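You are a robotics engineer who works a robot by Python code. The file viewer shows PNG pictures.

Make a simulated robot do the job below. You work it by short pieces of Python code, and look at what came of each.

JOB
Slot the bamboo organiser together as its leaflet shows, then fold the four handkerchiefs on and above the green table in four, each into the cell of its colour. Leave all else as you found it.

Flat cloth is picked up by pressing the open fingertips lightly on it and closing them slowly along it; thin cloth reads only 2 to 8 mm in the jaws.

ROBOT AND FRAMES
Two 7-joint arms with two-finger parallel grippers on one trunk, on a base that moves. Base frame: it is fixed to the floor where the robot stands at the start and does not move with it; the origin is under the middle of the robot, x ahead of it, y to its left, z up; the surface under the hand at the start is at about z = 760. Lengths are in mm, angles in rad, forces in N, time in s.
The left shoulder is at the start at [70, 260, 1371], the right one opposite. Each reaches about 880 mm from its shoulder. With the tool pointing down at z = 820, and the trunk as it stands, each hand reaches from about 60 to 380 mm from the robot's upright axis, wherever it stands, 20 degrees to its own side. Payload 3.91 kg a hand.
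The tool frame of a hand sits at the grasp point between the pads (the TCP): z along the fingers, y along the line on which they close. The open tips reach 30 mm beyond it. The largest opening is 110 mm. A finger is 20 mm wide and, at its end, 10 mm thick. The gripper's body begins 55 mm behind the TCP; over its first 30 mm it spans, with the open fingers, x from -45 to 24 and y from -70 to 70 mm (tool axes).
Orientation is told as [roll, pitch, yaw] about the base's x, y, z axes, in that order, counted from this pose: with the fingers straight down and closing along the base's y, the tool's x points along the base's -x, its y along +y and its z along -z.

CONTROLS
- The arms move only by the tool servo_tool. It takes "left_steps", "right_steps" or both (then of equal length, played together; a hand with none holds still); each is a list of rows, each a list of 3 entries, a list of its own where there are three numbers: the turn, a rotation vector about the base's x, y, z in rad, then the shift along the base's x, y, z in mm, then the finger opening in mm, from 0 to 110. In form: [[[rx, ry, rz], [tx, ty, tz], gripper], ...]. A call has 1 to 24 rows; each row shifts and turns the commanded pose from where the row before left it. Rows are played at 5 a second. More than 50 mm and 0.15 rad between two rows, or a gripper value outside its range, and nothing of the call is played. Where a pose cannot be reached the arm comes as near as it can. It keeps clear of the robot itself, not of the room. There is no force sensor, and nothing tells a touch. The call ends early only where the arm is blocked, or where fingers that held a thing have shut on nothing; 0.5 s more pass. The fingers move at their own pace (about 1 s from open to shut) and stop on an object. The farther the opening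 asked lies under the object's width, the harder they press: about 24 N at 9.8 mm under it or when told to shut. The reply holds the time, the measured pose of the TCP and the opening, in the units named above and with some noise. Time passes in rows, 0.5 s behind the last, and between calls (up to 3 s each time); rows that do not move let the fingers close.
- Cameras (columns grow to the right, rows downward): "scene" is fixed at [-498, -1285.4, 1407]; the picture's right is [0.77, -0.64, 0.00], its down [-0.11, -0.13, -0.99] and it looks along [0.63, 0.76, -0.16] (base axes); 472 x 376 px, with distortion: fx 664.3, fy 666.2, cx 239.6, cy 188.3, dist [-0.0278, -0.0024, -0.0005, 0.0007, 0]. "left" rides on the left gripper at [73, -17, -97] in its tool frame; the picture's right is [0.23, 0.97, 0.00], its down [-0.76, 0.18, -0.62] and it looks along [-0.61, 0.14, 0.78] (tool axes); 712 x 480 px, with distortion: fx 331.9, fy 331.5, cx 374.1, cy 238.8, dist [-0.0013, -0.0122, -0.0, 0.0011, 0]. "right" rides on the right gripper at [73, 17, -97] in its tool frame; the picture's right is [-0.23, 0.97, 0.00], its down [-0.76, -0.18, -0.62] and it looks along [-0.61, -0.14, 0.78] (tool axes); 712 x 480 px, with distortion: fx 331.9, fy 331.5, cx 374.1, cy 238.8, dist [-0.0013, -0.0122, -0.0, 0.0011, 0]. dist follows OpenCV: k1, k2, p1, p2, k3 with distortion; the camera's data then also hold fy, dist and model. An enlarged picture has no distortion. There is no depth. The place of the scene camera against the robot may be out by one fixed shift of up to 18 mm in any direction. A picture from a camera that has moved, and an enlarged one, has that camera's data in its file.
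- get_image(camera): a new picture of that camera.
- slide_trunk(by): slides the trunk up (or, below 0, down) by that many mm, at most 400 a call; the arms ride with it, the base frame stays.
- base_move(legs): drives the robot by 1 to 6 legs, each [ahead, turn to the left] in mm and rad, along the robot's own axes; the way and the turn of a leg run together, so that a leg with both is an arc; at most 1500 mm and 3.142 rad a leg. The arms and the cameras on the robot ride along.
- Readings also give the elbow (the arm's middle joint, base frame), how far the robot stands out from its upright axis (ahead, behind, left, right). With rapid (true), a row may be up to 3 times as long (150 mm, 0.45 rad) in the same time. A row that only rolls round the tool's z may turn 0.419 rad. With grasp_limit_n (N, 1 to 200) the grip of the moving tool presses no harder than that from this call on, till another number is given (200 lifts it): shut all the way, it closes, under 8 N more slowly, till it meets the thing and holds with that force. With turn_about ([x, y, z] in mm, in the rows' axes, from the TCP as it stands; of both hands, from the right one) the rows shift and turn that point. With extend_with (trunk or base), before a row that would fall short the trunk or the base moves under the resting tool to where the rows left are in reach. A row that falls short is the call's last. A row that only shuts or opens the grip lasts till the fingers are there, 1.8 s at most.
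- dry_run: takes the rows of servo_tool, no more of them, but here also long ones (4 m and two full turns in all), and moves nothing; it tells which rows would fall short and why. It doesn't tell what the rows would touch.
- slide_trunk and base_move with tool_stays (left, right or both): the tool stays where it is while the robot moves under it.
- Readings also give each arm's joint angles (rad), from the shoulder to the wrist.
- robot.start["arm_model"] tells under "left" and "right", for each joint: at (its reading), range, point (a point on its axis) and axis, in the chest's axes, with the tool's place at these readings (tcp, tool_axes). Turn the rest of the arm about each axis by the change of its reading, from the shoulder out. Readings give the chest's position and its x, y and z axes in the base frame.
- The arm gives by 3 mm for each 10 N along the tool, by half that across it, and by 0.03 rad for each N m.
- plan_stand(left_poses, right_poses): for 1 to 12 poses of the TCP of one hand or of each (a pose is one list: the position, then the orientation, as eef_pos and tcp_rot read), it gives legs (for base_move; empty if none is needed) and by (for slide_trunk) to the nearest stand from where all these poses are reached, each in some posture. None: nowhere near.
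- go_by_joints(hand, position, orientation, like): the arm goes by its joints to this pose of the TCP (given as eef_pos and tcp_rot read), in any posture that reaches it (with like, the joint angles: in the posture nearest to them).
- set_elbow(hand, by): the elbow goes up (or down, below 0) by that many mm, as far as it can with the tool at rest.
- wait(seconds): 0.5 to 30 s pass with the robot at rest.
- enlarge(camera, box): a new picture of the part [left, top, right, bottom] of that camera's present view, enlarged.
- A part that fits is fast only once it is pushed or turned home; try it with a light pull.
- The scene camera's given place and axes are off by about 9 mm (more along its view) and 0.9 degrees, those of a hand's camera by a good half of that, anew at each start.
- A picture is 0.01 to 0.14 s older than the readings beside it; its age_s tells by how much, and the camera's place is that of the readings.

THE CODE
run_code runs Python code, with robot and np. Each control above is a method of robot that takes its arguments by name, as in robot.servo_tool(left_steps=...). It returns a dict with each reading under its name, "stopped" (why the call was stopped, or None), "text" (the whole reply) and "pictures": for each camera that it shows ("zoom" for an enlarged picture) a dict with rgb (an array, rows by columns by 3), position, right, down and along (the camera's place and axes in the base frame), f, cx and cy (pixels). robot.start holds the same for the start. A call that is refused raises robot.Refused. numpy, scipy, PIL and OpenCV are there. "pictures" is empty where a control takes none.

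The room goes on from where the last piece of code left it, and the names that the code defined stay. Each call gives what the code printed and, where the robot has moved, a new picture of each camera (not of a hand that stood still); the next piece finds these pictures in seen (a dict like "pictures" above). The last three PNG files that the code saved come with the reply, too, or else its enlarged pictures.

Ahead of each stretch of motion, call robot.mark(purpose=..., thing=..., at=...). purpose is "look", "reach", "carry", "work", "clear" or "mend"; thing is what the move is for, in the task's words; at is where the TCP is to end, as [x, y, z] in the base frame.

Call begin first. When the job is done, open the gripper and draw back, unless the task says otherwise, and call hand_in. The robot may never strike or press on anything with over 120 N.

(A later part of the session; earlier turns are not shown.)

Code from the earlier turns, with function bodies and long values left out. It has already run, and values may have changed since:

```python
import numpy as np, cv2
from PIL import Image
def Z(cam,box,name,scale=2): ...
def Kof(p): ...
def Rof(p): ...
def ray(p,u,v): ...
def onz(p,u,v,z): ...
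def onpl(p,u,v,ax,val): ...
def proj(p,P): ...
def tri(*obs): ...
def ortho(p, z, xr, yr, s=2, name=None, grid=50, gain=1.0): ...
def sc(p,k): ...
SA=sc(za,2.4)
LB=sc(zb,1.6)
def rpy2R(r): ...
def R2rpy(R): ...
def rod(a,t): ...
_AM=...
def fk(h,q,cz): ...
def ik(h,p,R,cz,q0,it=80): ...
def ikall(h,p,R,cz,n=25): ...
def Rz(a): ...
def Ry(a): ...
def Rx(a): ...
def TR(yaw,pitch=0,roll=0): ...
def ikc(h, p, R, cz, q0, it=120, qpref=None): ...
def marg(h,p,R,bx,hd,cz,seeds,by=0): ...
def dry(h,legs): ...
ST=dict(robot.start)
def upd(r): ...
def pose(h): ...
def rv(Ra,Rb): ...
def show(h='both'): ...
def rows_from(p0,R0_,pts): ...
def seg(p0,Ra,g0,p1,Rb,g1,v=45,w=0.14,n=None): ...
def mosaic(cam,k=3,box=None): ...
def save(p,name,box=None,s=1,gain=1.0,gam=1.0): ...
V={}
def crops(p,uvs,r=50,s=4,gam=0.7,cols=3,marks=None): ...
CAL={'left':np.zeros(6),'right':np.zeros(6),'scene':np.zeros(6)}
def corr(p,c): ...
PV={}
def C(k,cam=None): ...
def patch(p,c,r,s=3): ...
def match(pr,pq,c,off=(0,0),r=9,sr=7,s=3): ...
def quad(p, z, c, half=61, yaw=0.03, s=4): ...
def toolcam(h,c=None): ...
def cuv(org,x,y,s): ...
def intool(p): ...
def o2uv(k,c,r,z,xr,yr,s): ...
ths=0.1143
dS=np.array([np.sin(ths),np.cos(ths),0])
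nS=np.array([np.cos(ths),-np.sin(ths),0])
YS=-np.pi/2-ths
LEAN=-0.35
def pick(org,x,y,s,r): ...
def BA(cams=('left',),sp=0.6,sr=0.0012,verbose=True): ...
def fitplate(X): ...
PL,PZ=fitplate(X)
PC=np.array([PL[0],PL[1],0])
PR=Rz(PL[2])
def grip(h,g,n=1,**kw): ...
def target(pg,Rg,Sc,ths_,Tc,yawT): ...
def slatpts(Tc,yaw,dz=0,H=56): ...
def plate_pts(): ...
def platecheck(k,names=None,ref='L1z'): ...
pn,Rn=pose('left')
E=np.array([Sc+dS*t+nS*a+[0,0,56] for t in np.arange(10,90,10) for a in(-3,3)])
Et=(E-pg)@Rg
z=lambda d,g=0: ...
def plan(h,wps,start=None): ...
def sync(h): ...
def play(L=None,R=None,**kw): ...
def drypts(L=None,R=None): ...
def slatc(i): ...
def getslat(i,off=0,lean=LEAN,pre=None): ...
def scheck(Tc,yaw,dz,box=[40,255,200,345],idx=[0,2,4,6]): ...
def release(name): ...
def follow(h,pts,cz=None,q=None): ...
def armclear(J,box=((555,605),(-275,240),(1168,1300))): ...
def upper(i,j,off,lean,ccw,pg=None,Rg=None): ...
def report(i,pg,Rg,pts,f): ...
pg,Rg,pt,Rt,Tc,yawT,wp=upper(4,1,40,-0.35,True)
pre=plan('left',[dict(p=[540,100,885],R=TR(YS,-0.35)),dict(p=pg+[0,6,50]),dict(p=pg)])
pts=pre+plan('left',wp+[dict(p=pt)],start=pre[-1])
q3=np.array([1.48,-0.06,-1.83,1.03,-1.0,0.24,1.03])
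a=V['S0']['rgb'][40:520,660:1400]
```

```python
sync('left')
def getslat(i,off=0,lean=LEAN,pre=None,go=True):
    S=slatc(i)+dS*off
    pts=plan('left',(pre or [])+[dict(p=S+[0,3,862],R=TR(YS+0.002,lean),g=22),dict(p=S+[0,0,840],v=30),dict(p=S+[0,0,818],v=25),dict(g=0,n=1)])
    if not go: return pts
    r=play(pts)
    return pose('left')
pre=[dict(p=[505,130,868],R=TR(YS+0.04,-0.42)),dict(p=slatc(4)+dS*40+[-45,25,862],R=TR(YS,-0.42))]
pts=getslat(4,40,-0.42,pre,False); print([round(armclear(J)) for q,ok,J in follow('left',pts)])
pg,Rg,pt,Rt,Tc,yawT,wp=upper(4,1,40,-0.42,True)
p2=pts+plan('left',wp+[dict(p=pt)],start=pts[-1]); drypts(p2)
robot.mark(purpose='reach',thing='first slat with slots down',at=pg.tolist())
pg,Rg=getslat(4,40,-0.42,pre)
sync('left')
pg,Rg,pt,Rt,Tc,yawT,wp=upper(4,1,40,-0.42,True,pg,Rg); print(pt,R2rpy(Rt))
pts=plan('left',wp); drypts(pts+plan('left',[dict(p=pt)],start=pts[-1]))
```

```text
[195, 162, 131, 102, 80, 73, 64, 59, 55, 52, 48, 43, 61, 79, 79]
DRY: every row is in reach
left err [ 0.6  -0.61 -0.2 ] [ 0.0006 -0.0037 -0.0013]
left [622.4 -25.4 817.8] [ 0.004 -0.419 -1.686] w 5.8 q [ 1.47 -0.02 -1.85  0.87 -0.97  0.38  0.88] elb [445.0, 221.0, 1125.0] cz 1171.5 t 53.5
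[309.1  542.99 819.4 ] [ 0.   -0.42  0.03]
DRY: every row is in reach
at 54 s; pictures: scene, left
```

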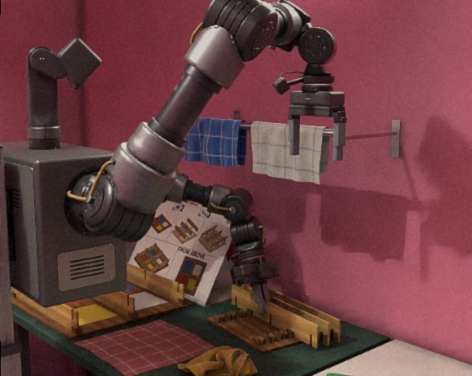

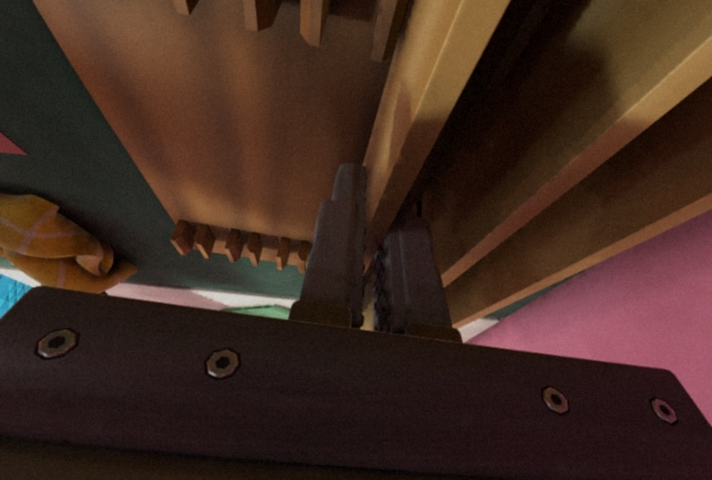

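```python
robot.mark(purpose='carry',thing='first slat with slots down',at=pt.tolist())
r=play(pts)
V['L10']=mosaic('left',3,[0,0,712,330]); o10=platecheck('L10')
q=C('L10'); im=V['L10']['rgb'].copy()
def draw(im,q,P,col=(0,255,0),r=2):
    for u in proj(q,np.array(P)):
        if np.abs(u).max()<5000: cv2.circle(im,(int(round(u[0])),int(round(u[1]))),r,col,-1)
low=[PC+PR@[a*165+s*3,b*165+t,769.6+zz] for a in(-1,0,1) for b in(-1,0,1) for s in(-1,1) for t,zz in((-6.6,56),(6.6,56),(-3.5,28),(3.5,28))]
draw(im,q,low)
draw(im,q,[Tc+Rz(yawT)@[a,t,64+zz] for a in(-3,3) for t in range(-180,181,20) for zz in (0,56)],(255,0,255))
save(im,'a.png',s=0.7,gam=0.7)
V['Sx']=mosaic('scene',6,[0,230,190,345]); save(V['Sx'],'b.png',gam=0.7)
```

```text
left err [-0.4   0.21  0.3 ] [ 0.001  -0.003   0.0014]
left [308.7 543.2 883.7] [ 0.005 -0.422  0.035] w 5.8 q [ 1.48  1.87 -1.71  2.31 -1.   -0.31  1.95] elb [-11.0, 631.0, 1174.0] cz 1170.6 t 58.6
w0 [ 3.45 -0.75] 0.996
b3 [ 3.3  -0.16] 0.975
r0 [1.52 1.3 ] 0.95
at 59 s; pictures: scene, left, a.png, b.png
```

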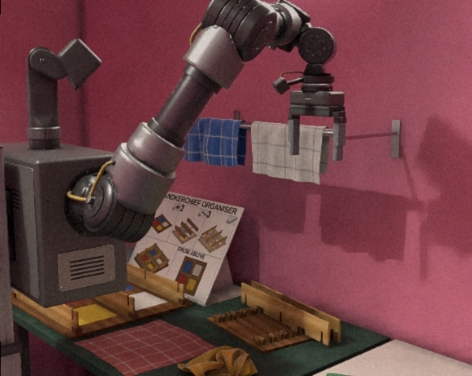

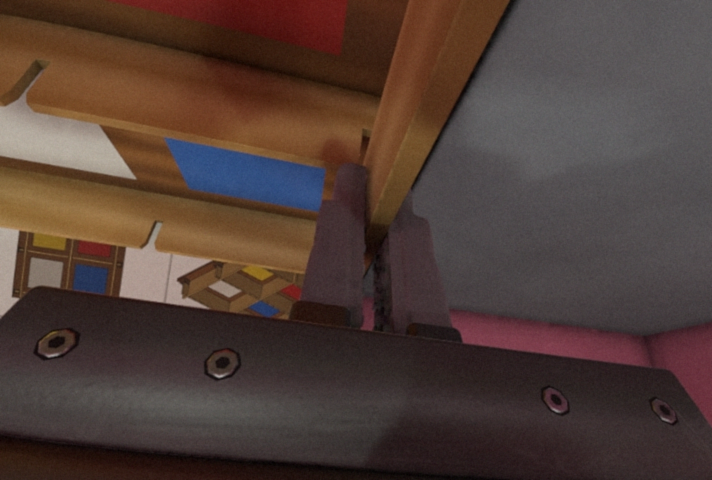

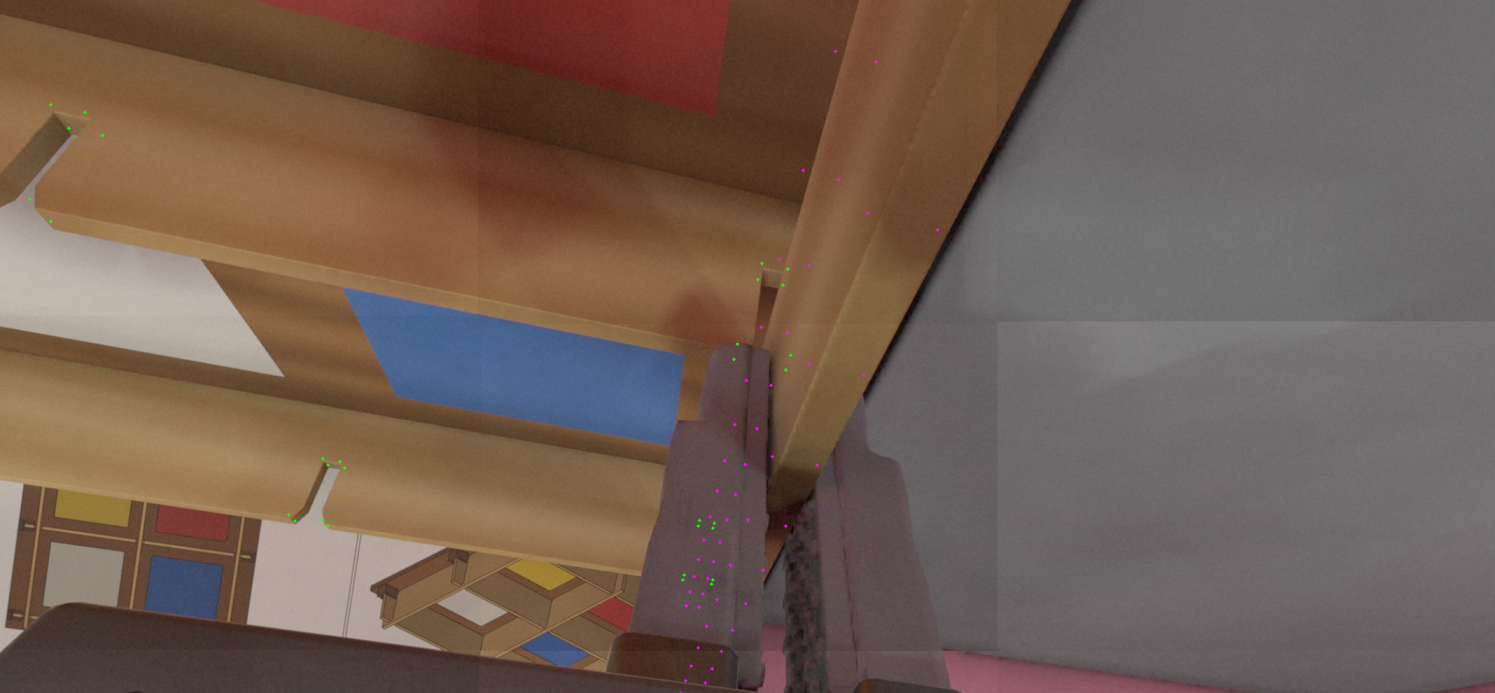

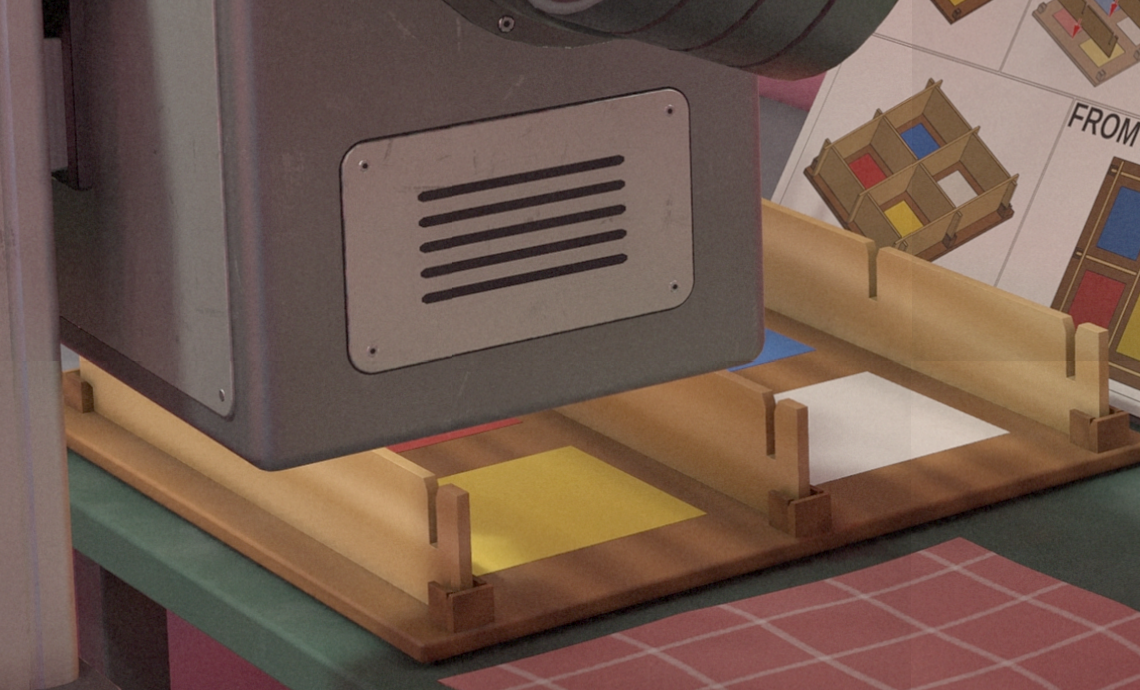

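```python
import os,glob
fs=sorted(glob.glob('*left*'))[-6:]; print(fs, len(os.listdir('.')))
print(sorted(os.listdir('.'))[-12:])
```

```text
[] 10
['.link', '.mark', '.new', '.shown', 'a.png', 'b.png', 'c.png', 'now.json', 'pics', 'printed.txt']
at 59 s; pictures: none, as the robot has not moved
```

```python
fs=sorted([f for f in os.listdir('pics') if 'left' in f]); print(fs[-4:])
A=np.array(Image.open('pics/'+fs[-2]).convert('RGB')); B=np.array(Image.open('pics/'+fs[-1]).convert('RGB'))
pn=intool(dict(seen['left'],cam='left')); pn=corr(pn,CAL['left'])
E=np.array([slatc(4)+dS*t+nS*a+[0,0,768+zz] for t in np.arange(40,130,10) for a,zz in((-2.9,56),(2.9,56),(-2.9,0))]); Et=(E-pg)@Rg
out=[]
for im in (A,B):
    p_=sc(dict(pn,rgb=im),4); i2=p_['rgb'].copy(); draw(i2,p_,Et); out.append(i2[0:1000,1380:2100])
save(np.hstack(out),'a.png',gam=0.6)
```

```text
['306_left.json', '306_left.png', '326_left.json', '326_left.png']
Traceback (most recent call last):
  File "code47", line 3, in <module>
    A=np.array(Image.open('pics/'+fs[-2]).convert('RGB')); B=np.array(Image.open('pics/'+fs[-1]).convert('RGB'))
               ~~~~~~~~~~^^^^^^^^^^^^^^^^
PIL.UnidentifiedImageError: cannot identify image file 'pics/326_left.json'
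at 59 s; pictures: none, as the robot has not moved
```

```python
def lastleft(k=2,cam='left'):
    fs=sorted([f for f in os.listdir('pics') if f.endswith(cam+'.png')],key=lambda f:int(f.split('_')[0]))
    return [np.array(Image.open('pics/'+f).convert('RGB')) for f in fs[-k:]]
A,B=lastleft()
pn=intool(dict(seen['left'],cam='left')); pn=corr(pn,CAL['left'])
E=np.array([slatc(4)+dS*t+nS*a+[0,0,768+zz] for t in np.arange(40,130,10) for a,zz in((-2.9,56),(2.9,56),(-2.9,0))]); Et=(E-pg)@Rg
out=[]
for im in (A,B):
    p_=sc(dict(pn,rgb=im),4); i2=p_['rgb'].copy(); draw(i2,p_,Et); out.append(i2[0:1000,1380:2100])
save(np.hstack(out),'a.png',gam=0.6)
```

```text
at 59 s; pictures: a.png
```

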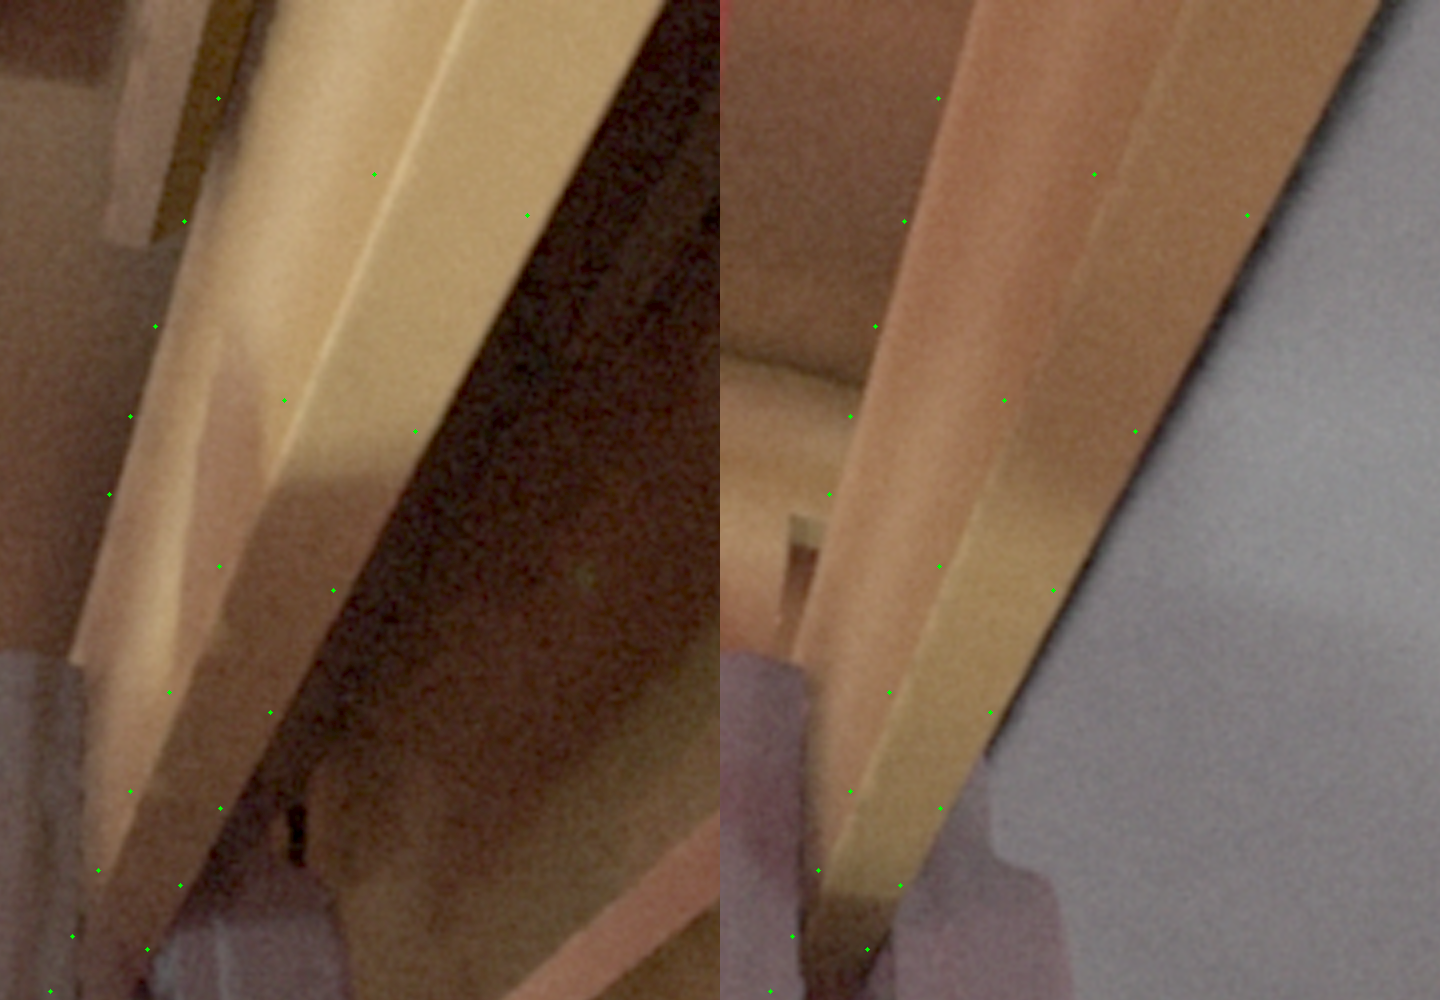

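```python
r=play(plan('left',[dict(p=pt+[0.3,0.2,36],R=Rx(-0.004)@Rt,v=10),dict(p=pt+[0.3,0.2,16],v=5)]))
```

```text
left err [-0.3   0.21  0.  ] [-0.0016  0.0018  0.0015]
left [309.1 543.4 835.4] [-0.002 -0.417  0.038] w 5.8 q [ 1.47  1.82 -1.91  2.23 -0.79 -0.38  1.84] elb [3.0, 634.0, 1167.0] cz 1170.3 t 60.5
at 61 s; pictures: scene, left
```

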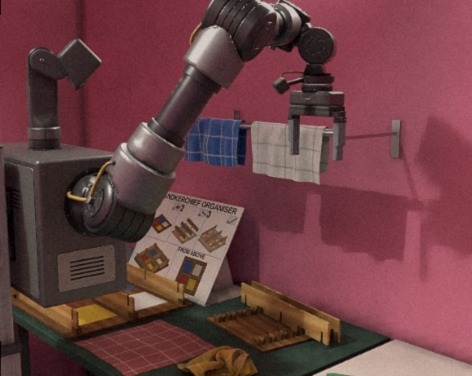

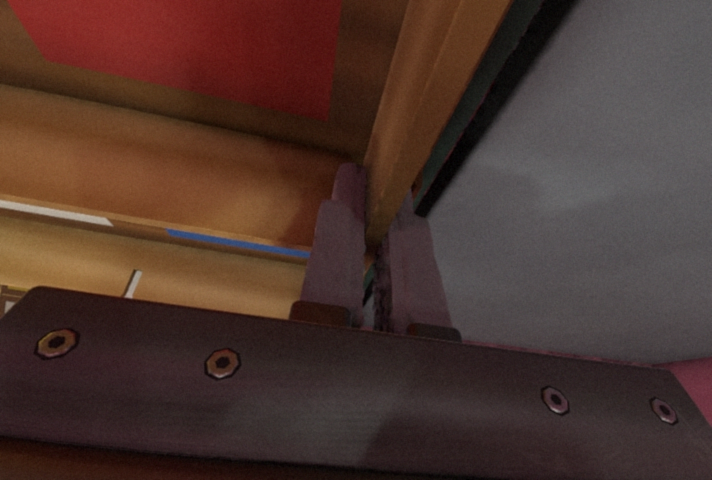

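```python
r=play(plan('left',[dict(p=pt+[0.3,0.2,-4],v=5)]))
A,B=lastleft()
out=[]
for im in (A,B):
    p_=sc(dict(pn,rgb=im),4); i2=p_['rgb'].copy(); draw(i2,p_,Et); out.append(i2[0:1000,1380:2100])
save(np.hstack(out),'a.png',gam=0.6,s=0.6)
V['Sx']=mosaic('scene',6,[0,255,110,335]); save(V['Sx'],'b.png',gam=0.7,s=1.4)
```

```text
left err [0.4  0.21 5.2 ] [ 0.0023 -0.0031  0.0022]
left [309.8 543.4 820.6] [ 0.002 -0.422  0.037] w 5.8 q [ 1.45  1.8  -1.97  2.2  -0.7  -0.4   1.8 ] elb [10.0, 635.0, 1166.0] cz 1170.6 t 61.7
at 62 s; pictures: scene, left, a.png, b.png
```

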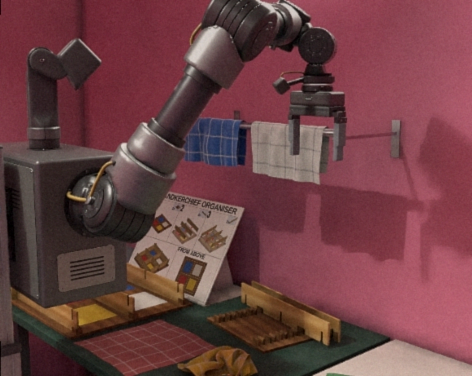

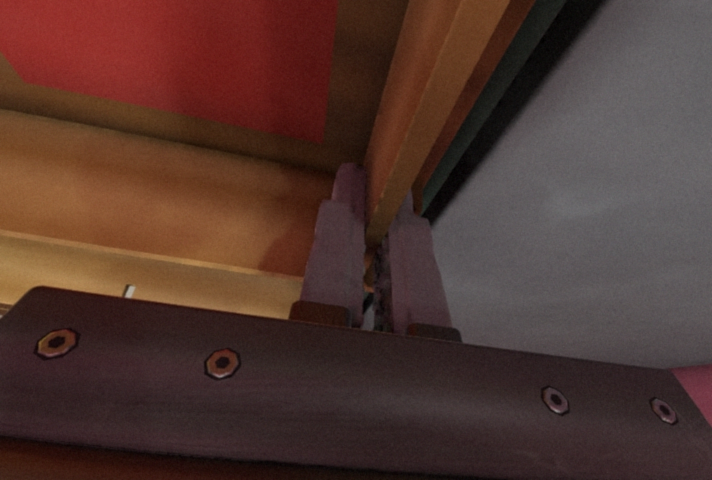

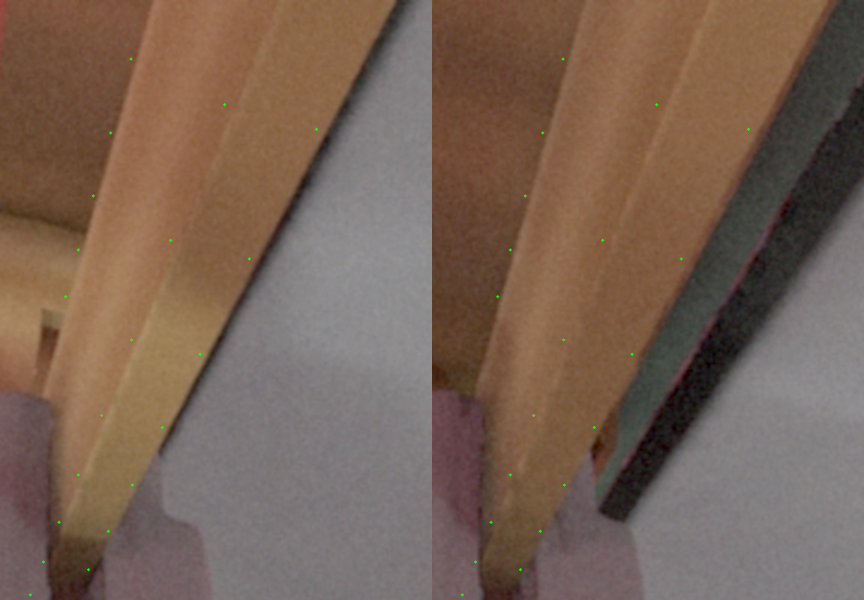

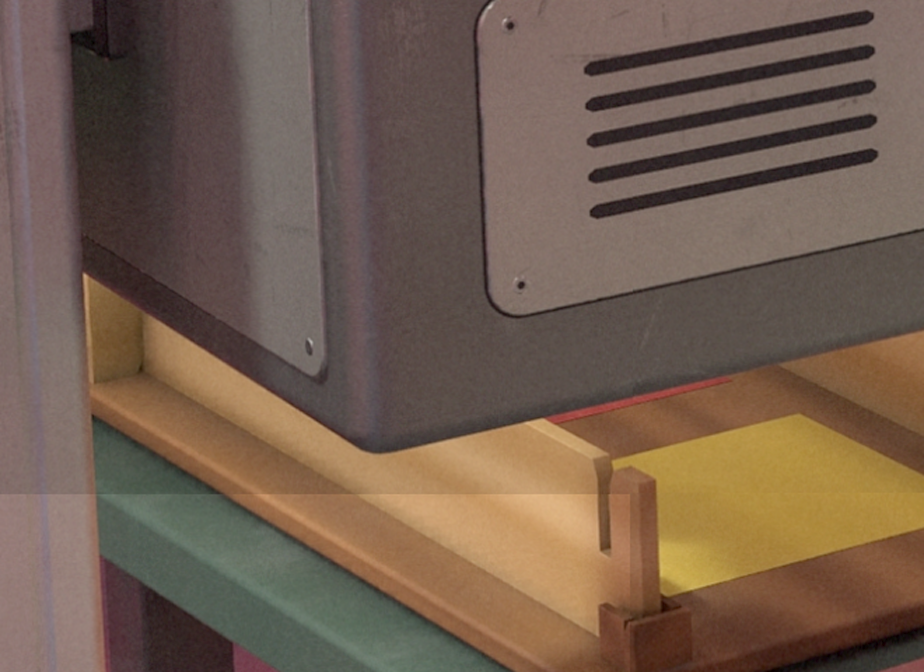

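```python
release('first slat with slots down')
V['L11']=mosaic('left',3,[0,0,712,330]); save(V['L11'],'a.png',s=0.6,gam=0.7)
sync('left')
pre=[dict(p=[450,260,872],R=TR(-1.1,-0.43)),dict(p=[520,100,864],R=TR(YS,-0.45)),dict(p=slatc(5)+dS*60+[-45,15,862])]
pts=getslat(5,60,-0.45,pre,False); f=follow('left',pts); print([round(armclear(J)) for q,ok,J in f])
pg,Rg,pt,Rt,Tc,yawT,wp=upper(5,0,60,-0.45,False)
p2=plan('left',wp+[dict(p=pt)],start=pts[-1]); report(5,pg,Rg,p2,follow('left',p2,q=f[-1][0])); drypts(pts+p2); drypts(pts)
```

```text
left err [-0.5   0.61  1.  ] [ 0.0005 -0.0051  0.0024]
left [308.9 543.8 879.6] [ 0.    -0.424  0.038] w 21.7 q [ 1.52  1.87 -1.76  2.29 -0.99 -0.31  1.93] elb [-12.0, 631.0, 1170.0] cz 1171.7 t 63.3
[431, 405, 378, 351, 323, 295, 264, 232, 198, 165, 133, 104, 81, 70, 59, 51, 45, 42, 43, 62, 80, 80]
[658.  -9. 842.] True marg 0.32 cloth 61 leaflet 33 [672. 117. 792.] [ 630. -254.  792.]
[625.  -5. 851.] True marg 0.43 cloth 55 leaflet 29 [639. 121. 801.] [ 598. -251.  801.]
[593.  -2. 859.] True marg 0.41 cloth 56 leaflet 26 [607. 124. 809.] [ 565. -248.  809.]
[560.   1. 868.] True marg 0.39 cloth 55 leaflet 38 [574. 127. 818.] [ 532. -244.  818.]
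[532.  31. 874.] True marg 0.36 cloth 52 leaflet 46 [562. 155. 824.] [ 474. -209.  824.]
[505.  61. 879.] True marg 0.34 cloth 52 leaflet 61 [550. 180. 829.] [ 418. -170.  829.]
[478.  91. 884.] True marg 0.32 cloth 57 leaflet 76 [537. 203. 834.] [ 362. -127.  834.]
[450. 121. 890.] True marg 0.29 cloth 68 leaflet 92 [523. 225. 840.] [308. -81. 840.]
[445. 154. 891.] True marg 0.26 cloth 65 leaflet 84 [531. 248. 841.] [278. -27. 841.]
[440. 188. 891.] True marg 0.21 cloth 63 leaflet 76 [537. 269. 841.] [250.  30. 841.]
[435. 222. 892.] True marg 0.17 cloth 67 leaflet 71 [542. 289. 842.] [226.  90. 842.]
[430. 255. 892.] True marg 0.12 cloth 76 leaflet 67 [545. 308. 842.] [205. 152. 842.]
[424. 289. 893.] True marg 0.07 cloth 87 leaflet 66 [546. 326. 843.] [188. 216. 843.]
[419. 322. 893.] True marg 0.02 cloth 101 leaflet 67 [545. 343. 843.] [176. 281. 843.]
[414. 356. 894.] True marg 0.00 cloth 117 leaflet 70 [541. 360. 844.] [167. 347. 844.]
[414. 381. 890.] True marg 0.00 cloth 137 leaflet 66 [541. 385. 840.] [167. 372. 840.]
[414. 381. 884.] True marg 0.01 cloth 139 leaflet 62 [541. 385. 834.] [167. 372. 834.]
[414. 381. 852.] True marg 0.06 cloth 152 leaflet 42 [541. 385. 802.] [167. 372. 802.]
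[414. 381. 820.] True marg 0.11 cloth 170 leaflet 22 [541. 385. 770.] [167. 372. 770.]
DRY: every row is in reach
DRY: every row is in reach
at 63 s; pictures: scene, left, a.png
```

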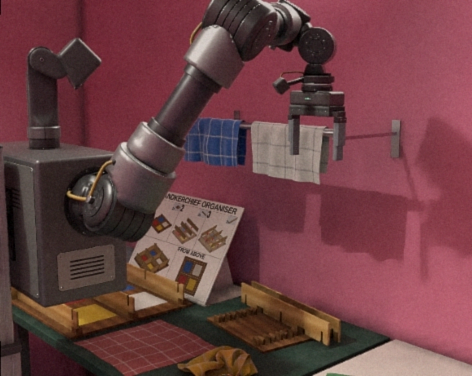

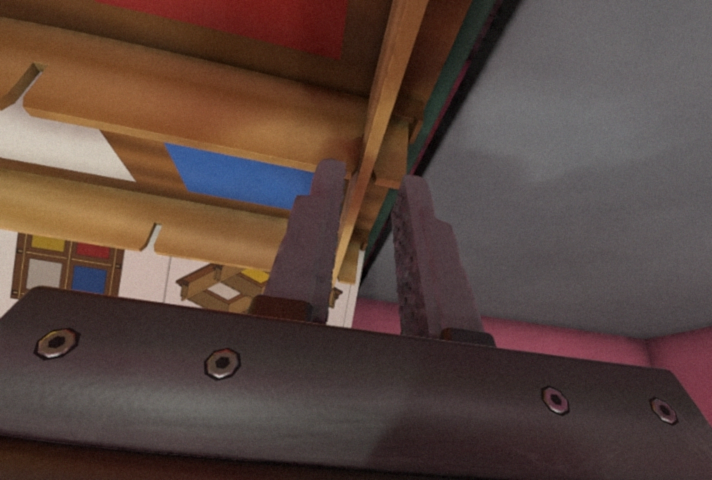

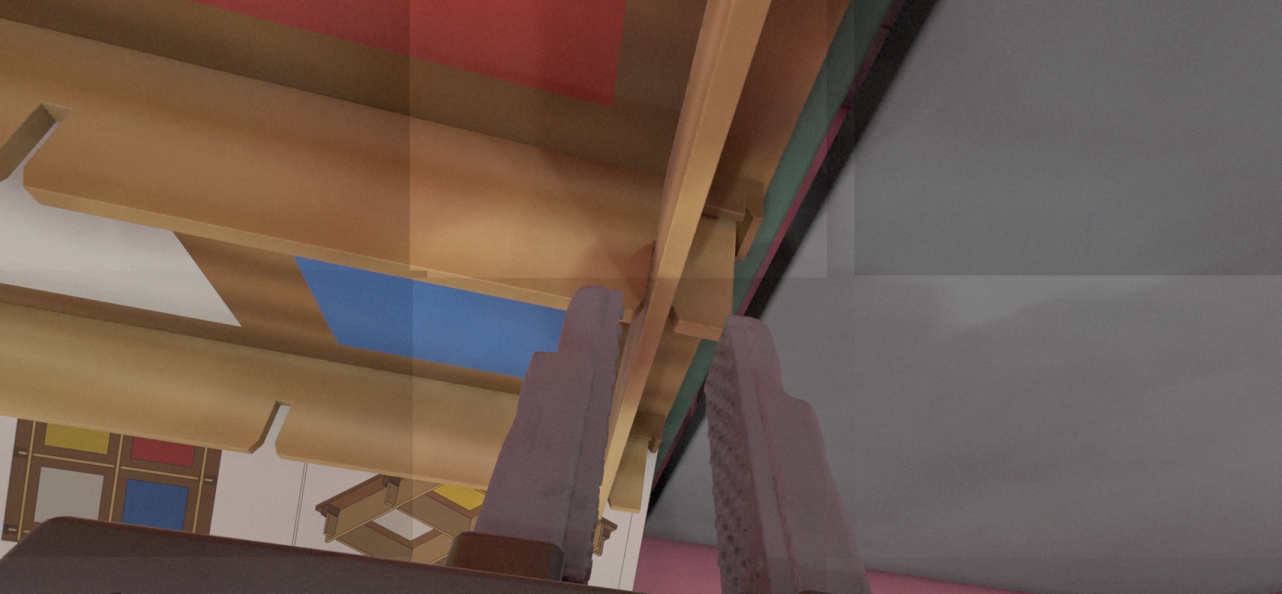

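```python
def upper(i,j,off,lean,ccw,pg=None,Rg=None):
    if pg is None: pg=slatc(i)+dS*off+[0,0,818]; Rg=TR(YS,lean)
    Tc=PC+PR@[0,165*j,0]+[0,0,769.6]; yawT=PL[2]+(np.pi/2 if ccw else -np.pi/2)
    pt,Rt=target(pg,Rg,slatc(i)+[0,0,768.0],ths,Tc,yawT)
    a=yawT+ths
    via=np.array([440,pg[1]+90,pg[2]+72])
    wp=[dict(p=pg+[0,0,24],v=24),dict(p=[min(pg[0]-80,560),pg[1]+10,pg[2]+44],v=45),dict(p=via,R=Rz(a*0.3)@Rg),dict(p=pt+[0,-20,72],R=Rt),dict(p=pt+[0,0,68],v=30),dict(p=pt+[0,0,64],v=30)]
    return pg,Rg,pt,Rt,Tc,yawT,wp
robot.mark(purpose='reach',thing='second slat with slots down',at=pg.tolist())
pg,Rg=getslat(5,60,-0.45,pre)
sync('left')
pg,Rg,pt,Rt,Tc,yawT,wp=upper(5,0,60,-0.45,False,pg,Rg); print(pt,R2rpy(Rt))
pts=plan('left',wp); drypts(pts+plan('left',[dict(p=pt)],start=pts[-1]))
```

```text
left err [ 0.64 -0.5  -0.6 ] [ 0.0033  0.0023 -0.0022]
left [658.5  -9.3 817.4] [-0.003 -0.447 -1.684] w 5.8 q [ 1.48 -0.12 -2.    0.56 -0.93  0.64  0.79] elb [439.0, 187.0, 1119.0] cz 1168.1 t 68.4
[413.89 380.19 819.  ] [-0.   -0.45 -3.11]
DRY: every row is in reach
at 68 s; pictures: scene, left
```

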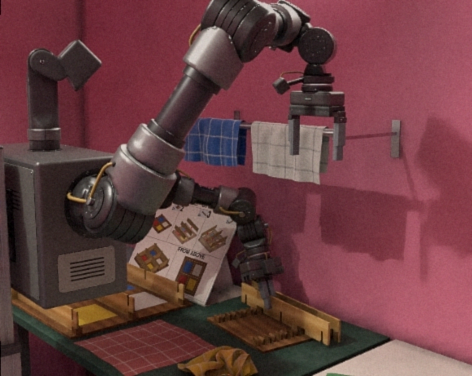

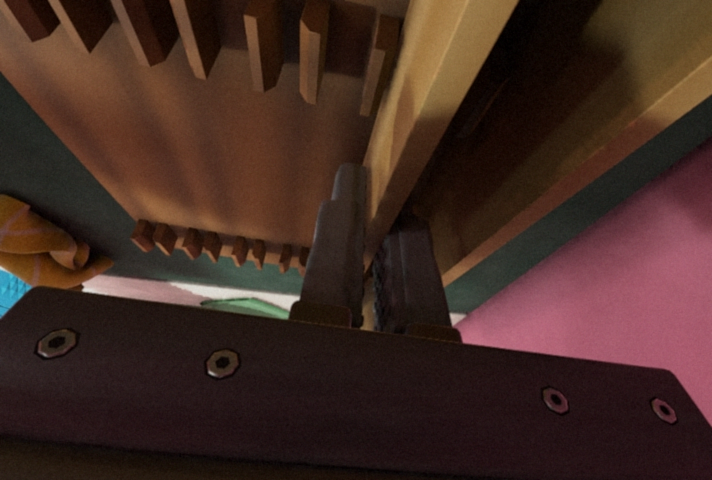

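```python
def fixlat(pt,Tc,yawT):
    n=Rz(yawT)@[1,0,0]; return pt-n*((pt-Tc)@n)
d_=fixlat(pt,Tc,yawT)-pt; print(d_); pt=pt+d_
for w in wp[3:]: w['p']=w['p']+d_
robot.mark(purpose='carry',thing='second slat with slots down',at=pt.tolist())
r=play(plan('left',wp))
def hovercheck(k):
    V[k]=mosaic('left',3,[0,0,712,330]); o=platecheck(k)
    q=C(k); im=V[k]['rgb'].copy(); draw(im,q,low)
    draw(im,q,[Tc+Rz(yawT)@[a,t,64+zz] for a in(-3,3) for t in range(-180,181,20) for zz in (0,56)],(255,0,255))
    save(im,'a.png',s=0.7,gam=0.7); return o
o12=hovercheck('L12')
V['Sx']=mosaic('scene',6,[30,220,200,345]); q=C('Sx'); im=V['Sx']['rgb'].copy(); draw(im,q,slatpts(Tc,yawT,64),r=1); save(im,'b.png',gam=0.7,s=1.2)
```

```text
[-0.02  0.7   0.  ]
left err [0.03 0.12 0.2 ] [-0.0025 -0.0051  0.0049]
left [413.9 381.  883.2] [ 0.    -0.442 -3.102] w 5.8 q [ 1.88  0.77 -2.28  1.8  -1.31  0.48 -0.63] elb [350.0, 507.0, 1241.0] cz 1171.1 t 72.5
w2 [-1.58 -0.99] 0.96
at 73 s; pictures: scene, left, a.png, b.png
```

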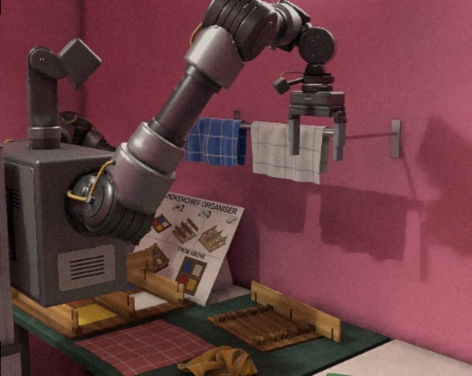

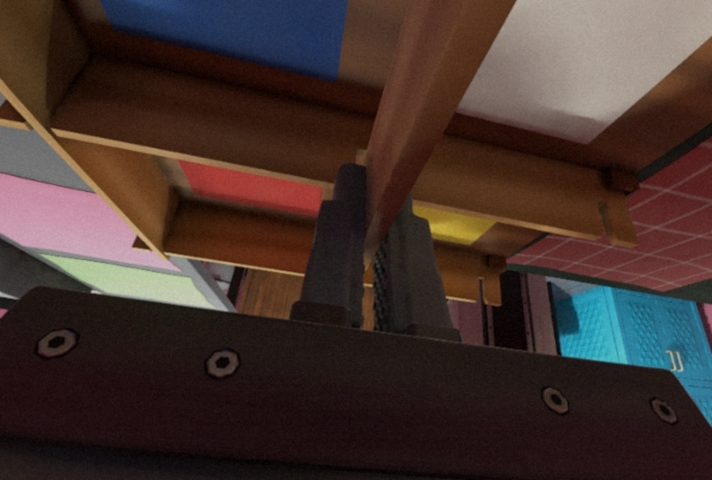

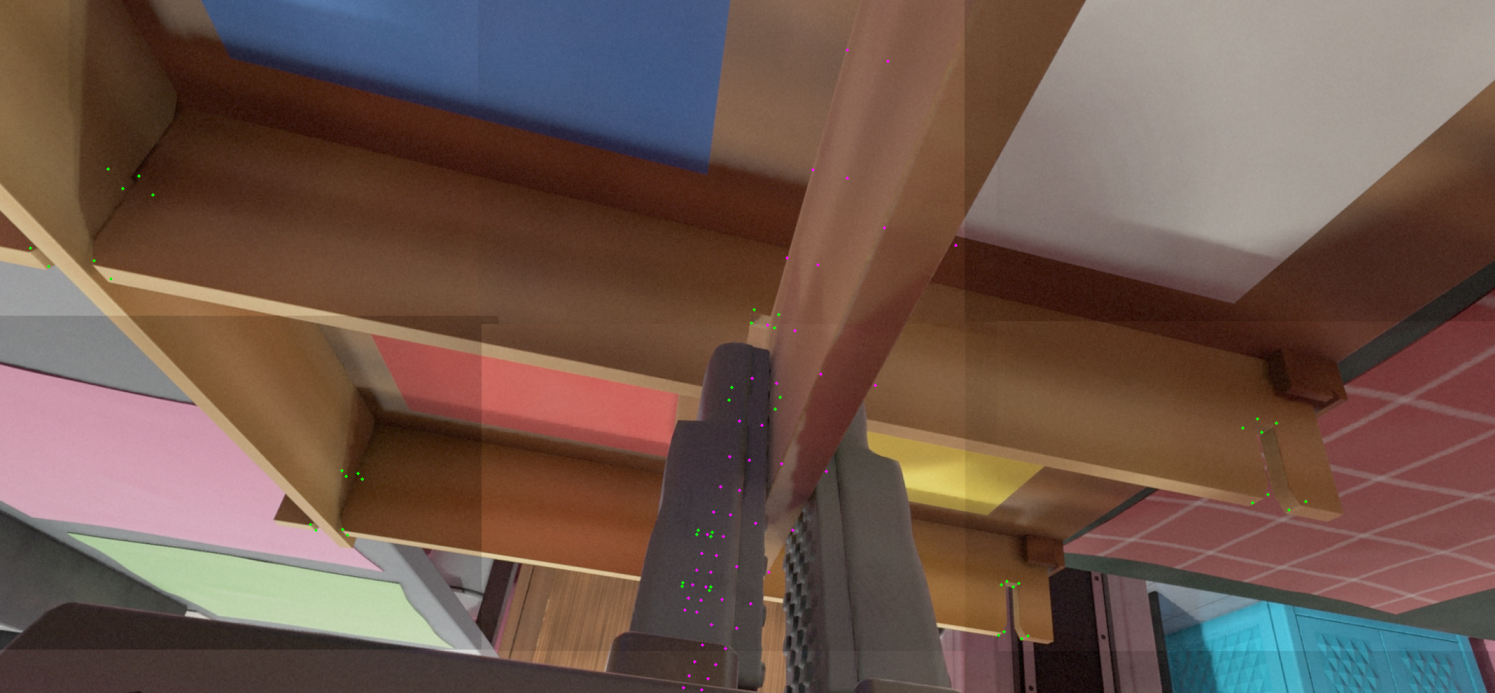

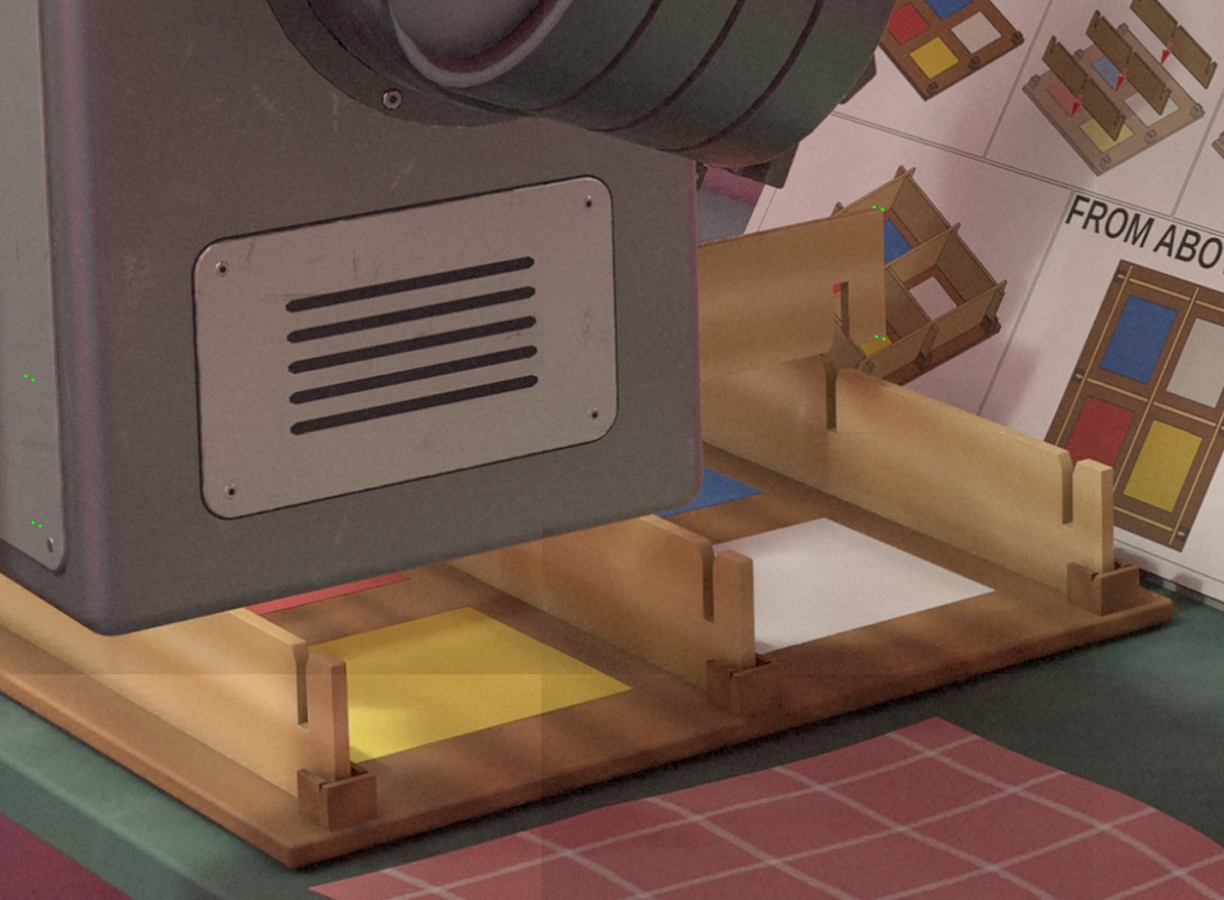

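```python
r=play(plan('left',[dict(p=pt+[0,0,36],R=Rz(-0.003)@Rt,v=10),dict(p=pt+[0,0,16],v=5)]))
if abs(pose('left')[0][2]-pt[2]-16)<2:
    r=play(plan('left',[dict(p=pt+[0,0,-4],v=5)]))
V['Sx']=mosaic('scene',6,[100,235,210,310]); q=C('Sx'); im=V['Sx']['rgb'].copy(); draw(im,q,slatpts(Tc,yawT,0),r=1); save(im,'b.png',gam=0.7,s=1.6)
```

```text
left err [0.13 0.32 0.7 ] [-0.0044 -0.0041  0.0007]
left [414.  381.2 835.7] [ 0.002 -0.443 -3.11 ] w 5.8 q [ 1.77  0.75 -2.29  1.74 -1.24  0.42 -0.65] elb [361.0, 501.0, 1210.0] cz 1171.1 t 74.3
left err [0.23 0.22 5.4 ] [-0.0001  0.002   0.0006]
left [414.1 381.1 820.4] [-0.003 -0.449 -3.108] w 5.8 q [ 1.73  0.73 -2.29  1.7  -1.23  0.41 -0.66] elb [366.0, 496.0, 1198.0] cz 1171.4 t 75.5
at 75 s; pictures: scene, left, b.png
```

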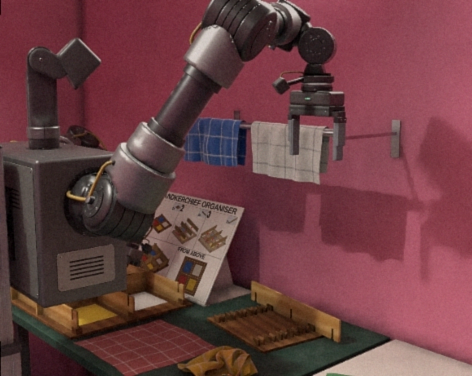

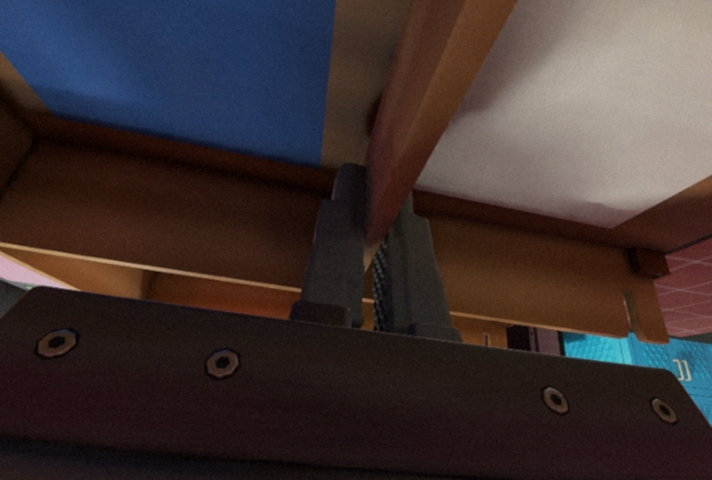

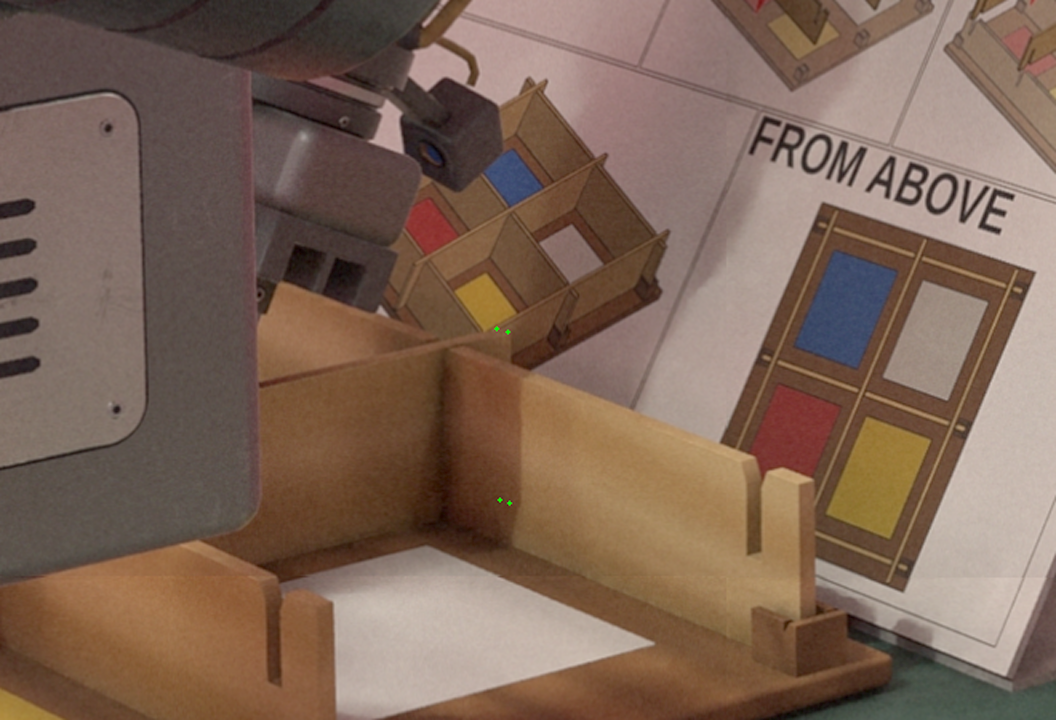

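```python
release('second slat with slots down')
sync('left')
for off,lean in [(80,-0.45),(85,-0.5)]:
    pre=[dict(p=[470,170,868],R=TR(-1.9,lean)),dict(p=[530,80,862],R=TR(YS,lean)),dict(p=slatc(6)+dS*off+[-45,8,862])]
    pts=getslat(6,off,lean,pre,False); f=follow('left',pts); print([round(armclear(J)) for q,ok,J in f],f[-1][0],f[-1][1])
    pg,Rg,pt,Rt,Tc,yawT,wp=upper(6,-1,off,lean,False)
    p2=plan('left',wp+[dict(p=pt)],start=pts[-1]); drypts(pts+p2); drypts(pts)
report(6,pg,Rg,p2,follow('left',p2,q=f[-1][0]))
```

```text
left err [-0.17 -0.08  0.6 ] [-0.0009 -0.      0.001 ]
left [413.7 380.8 879. ] [-0.002 -0.447 -3.108] w 21.7 q [ 1.87  0.76 -2.28  1.79 -1.3   0.48 -0.64] elb [353.0, 504.0, 1238.0] cz 1171.7 t 77.3
[132, 125, 119, 113, 108, 103, 99, 95, 92, 78, 72, 68, 58, 49, 42, 40, 44, 62, 85, 107, 107] [ 1.41 -0.23 -2.47  0.25 -0.54  1.07  1.09] True
DRY: every row is in reach
DRY: every row is in reach
[133, 126, 120, 116, 111, 107, 104, 101, 98, 83, 76, 73, 59, 49, 45, 46, 62, 84, 107, 107] [ 1.41 -0.2  -2.41  0.25 -0.55  1.06  1.04] True
DRY: every row is in reach
DRY: every row is in reach
[694.  12. 842.] True marg 0.20 cloth 83 leaflet 36 [706. 114. 792.] [ 664. -258.  792.]
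[661.  15. 847.] True marg 0.23 cloth 64 leaflet 34 [672. 116. 797.] [ 630. -256.  797.]
[627.  17. 852.] True marg 0.05 cloth 85 leaflet 31 [639. 119. 802.] [ 597. -253.  802.]
[594.  20. 857.] True marg 0.00 cloth 82 leaflet 29 [605. 121. 807.] [ 563. -251.  807.]
[560.  22. 862.] True marg 0.01 cloth 75 leaflet 40 [571. 124. 812.] [ 530. -248.  812.]
[530.  42. 869.] True marg 0.00 cloth 66 leaflet 54 [552. 142. 819.] [ 471. -223.  819.]
[500.  62. 876.] True marg 0.00 cloth 59 leaflet 77 [533. 159. 826.] [ 413. -195.  826.]
[470.  82. 883.] True marg 0.00 cloth 61 leaflet 101 [513. 175. 833.] [ 356. -165.  833.]
[440. 102. 890.] True marg 0.00 cloth 72 leaflet 125 [493. 190. 840.] [ 300. -131.  840.]
[441. 114. 890.] True marg 0.00 cloth 64 leaflet 113 [504. 194. 840.] [ 273. -100.  840.]
[441. 126. 890.] True marg 0.00 cloth 57 leaflet 103 [514. 198. 840.] [248. -66. 840.]
[442. 138. 891.] True marg 0.00 cloth 50 leaflet 94 [523. 200. 841.] [226. -28. 841.]
[443. 150. 891.] True marg 0.00 cloth 45 leaflet 87 [530. 201. 841.] [208.  11. 841.]
[443. 161. 891.] True marg 0.00 cloth 42 leaflet 80 [537. 202. 841.] [193.  53. 841.]
[444. 173. 891.] True marg 0.00 cloth 39 leaflet 76 [542. 202. 841.] [183.  97. 841.]
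[444. 185. 891.] True marg 0.00 cloth 38 leaflet 72 [545. 201. 841.] [176. 142. 841.]
[445. 197. 892.] True marg 0.00 cloth 38 leaflet 71 [547. 200. 842.] [173. 187. 842.]
[445. 217. 888.] True marg 0.00 cloth 42 leaflet 67 [547. 220. 838.] [173. 207. 838.]
[445. 217. 884.] True marg 0.00 cloth 45 leaflet 65 [547. 220. 834.] [173. 207. 834.]
[445. 217. 852.] True marg 0.04 cloth 70 leaflet 45 [547. 220. 802.] [173. 207. 802.]
[445. 217. 820.] True marg 0.08 cloth 94 leaflet 25 [547. 220. 770.] [173. 207. 770.]
at 77 s; pictures: scene, left
```

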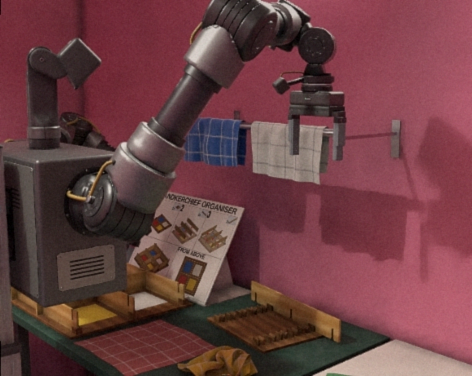

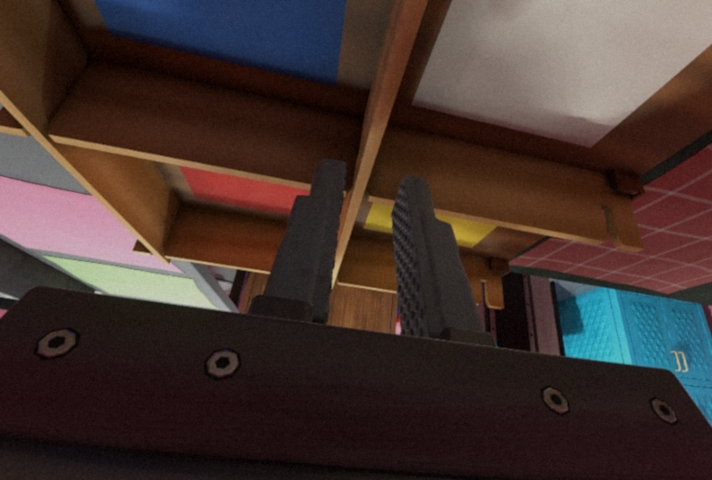

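```python
off,lean=80,-0.45
pre=[dict(p=[465,170,866],R=TR(-1.9,lean)),dict(p=[530,70,861],R=TR(YS,lean)),dict(p=slatc(6)+dS*off+[-45,8,860])]
S=slatc(6)+dS*off
robot.mark(purpose='reach',thing='third slat with slots down',at=(S+[0,0,818]).tolist())
r=play(plan('left',pre+[dict(p=S+[0,2,860],R=TR(YS+0.002,lean),g=22)]))
V['L13']=mosaic('left',3,[230,0,712,330]); q=C('L13'); im=V['L13']['rgb'].copy()
draw(im,q,[slatc(6)+dS*t+nS*a+[0,0,824] for t in list(range(-180,181,20))+[-187] for a in(-2.9,2.9)]); save(im,'a.png',s=0.8,gam=0.7)
```

```text
left err [-0.21  0.01  0.9 ] [0.0005 0.0045 0.0039]
left [693.7   9.2 860.9] [-0.005 -0.45  -1.677] w 21.7 q [ 1.52 -0.2  -2.32  0.34 -0.76  1.    0.92] elb [434.0, 161.0, 1131.0] cz 1170.6 t 81.3
at 81 s; pictures: scene, left, a.png
```

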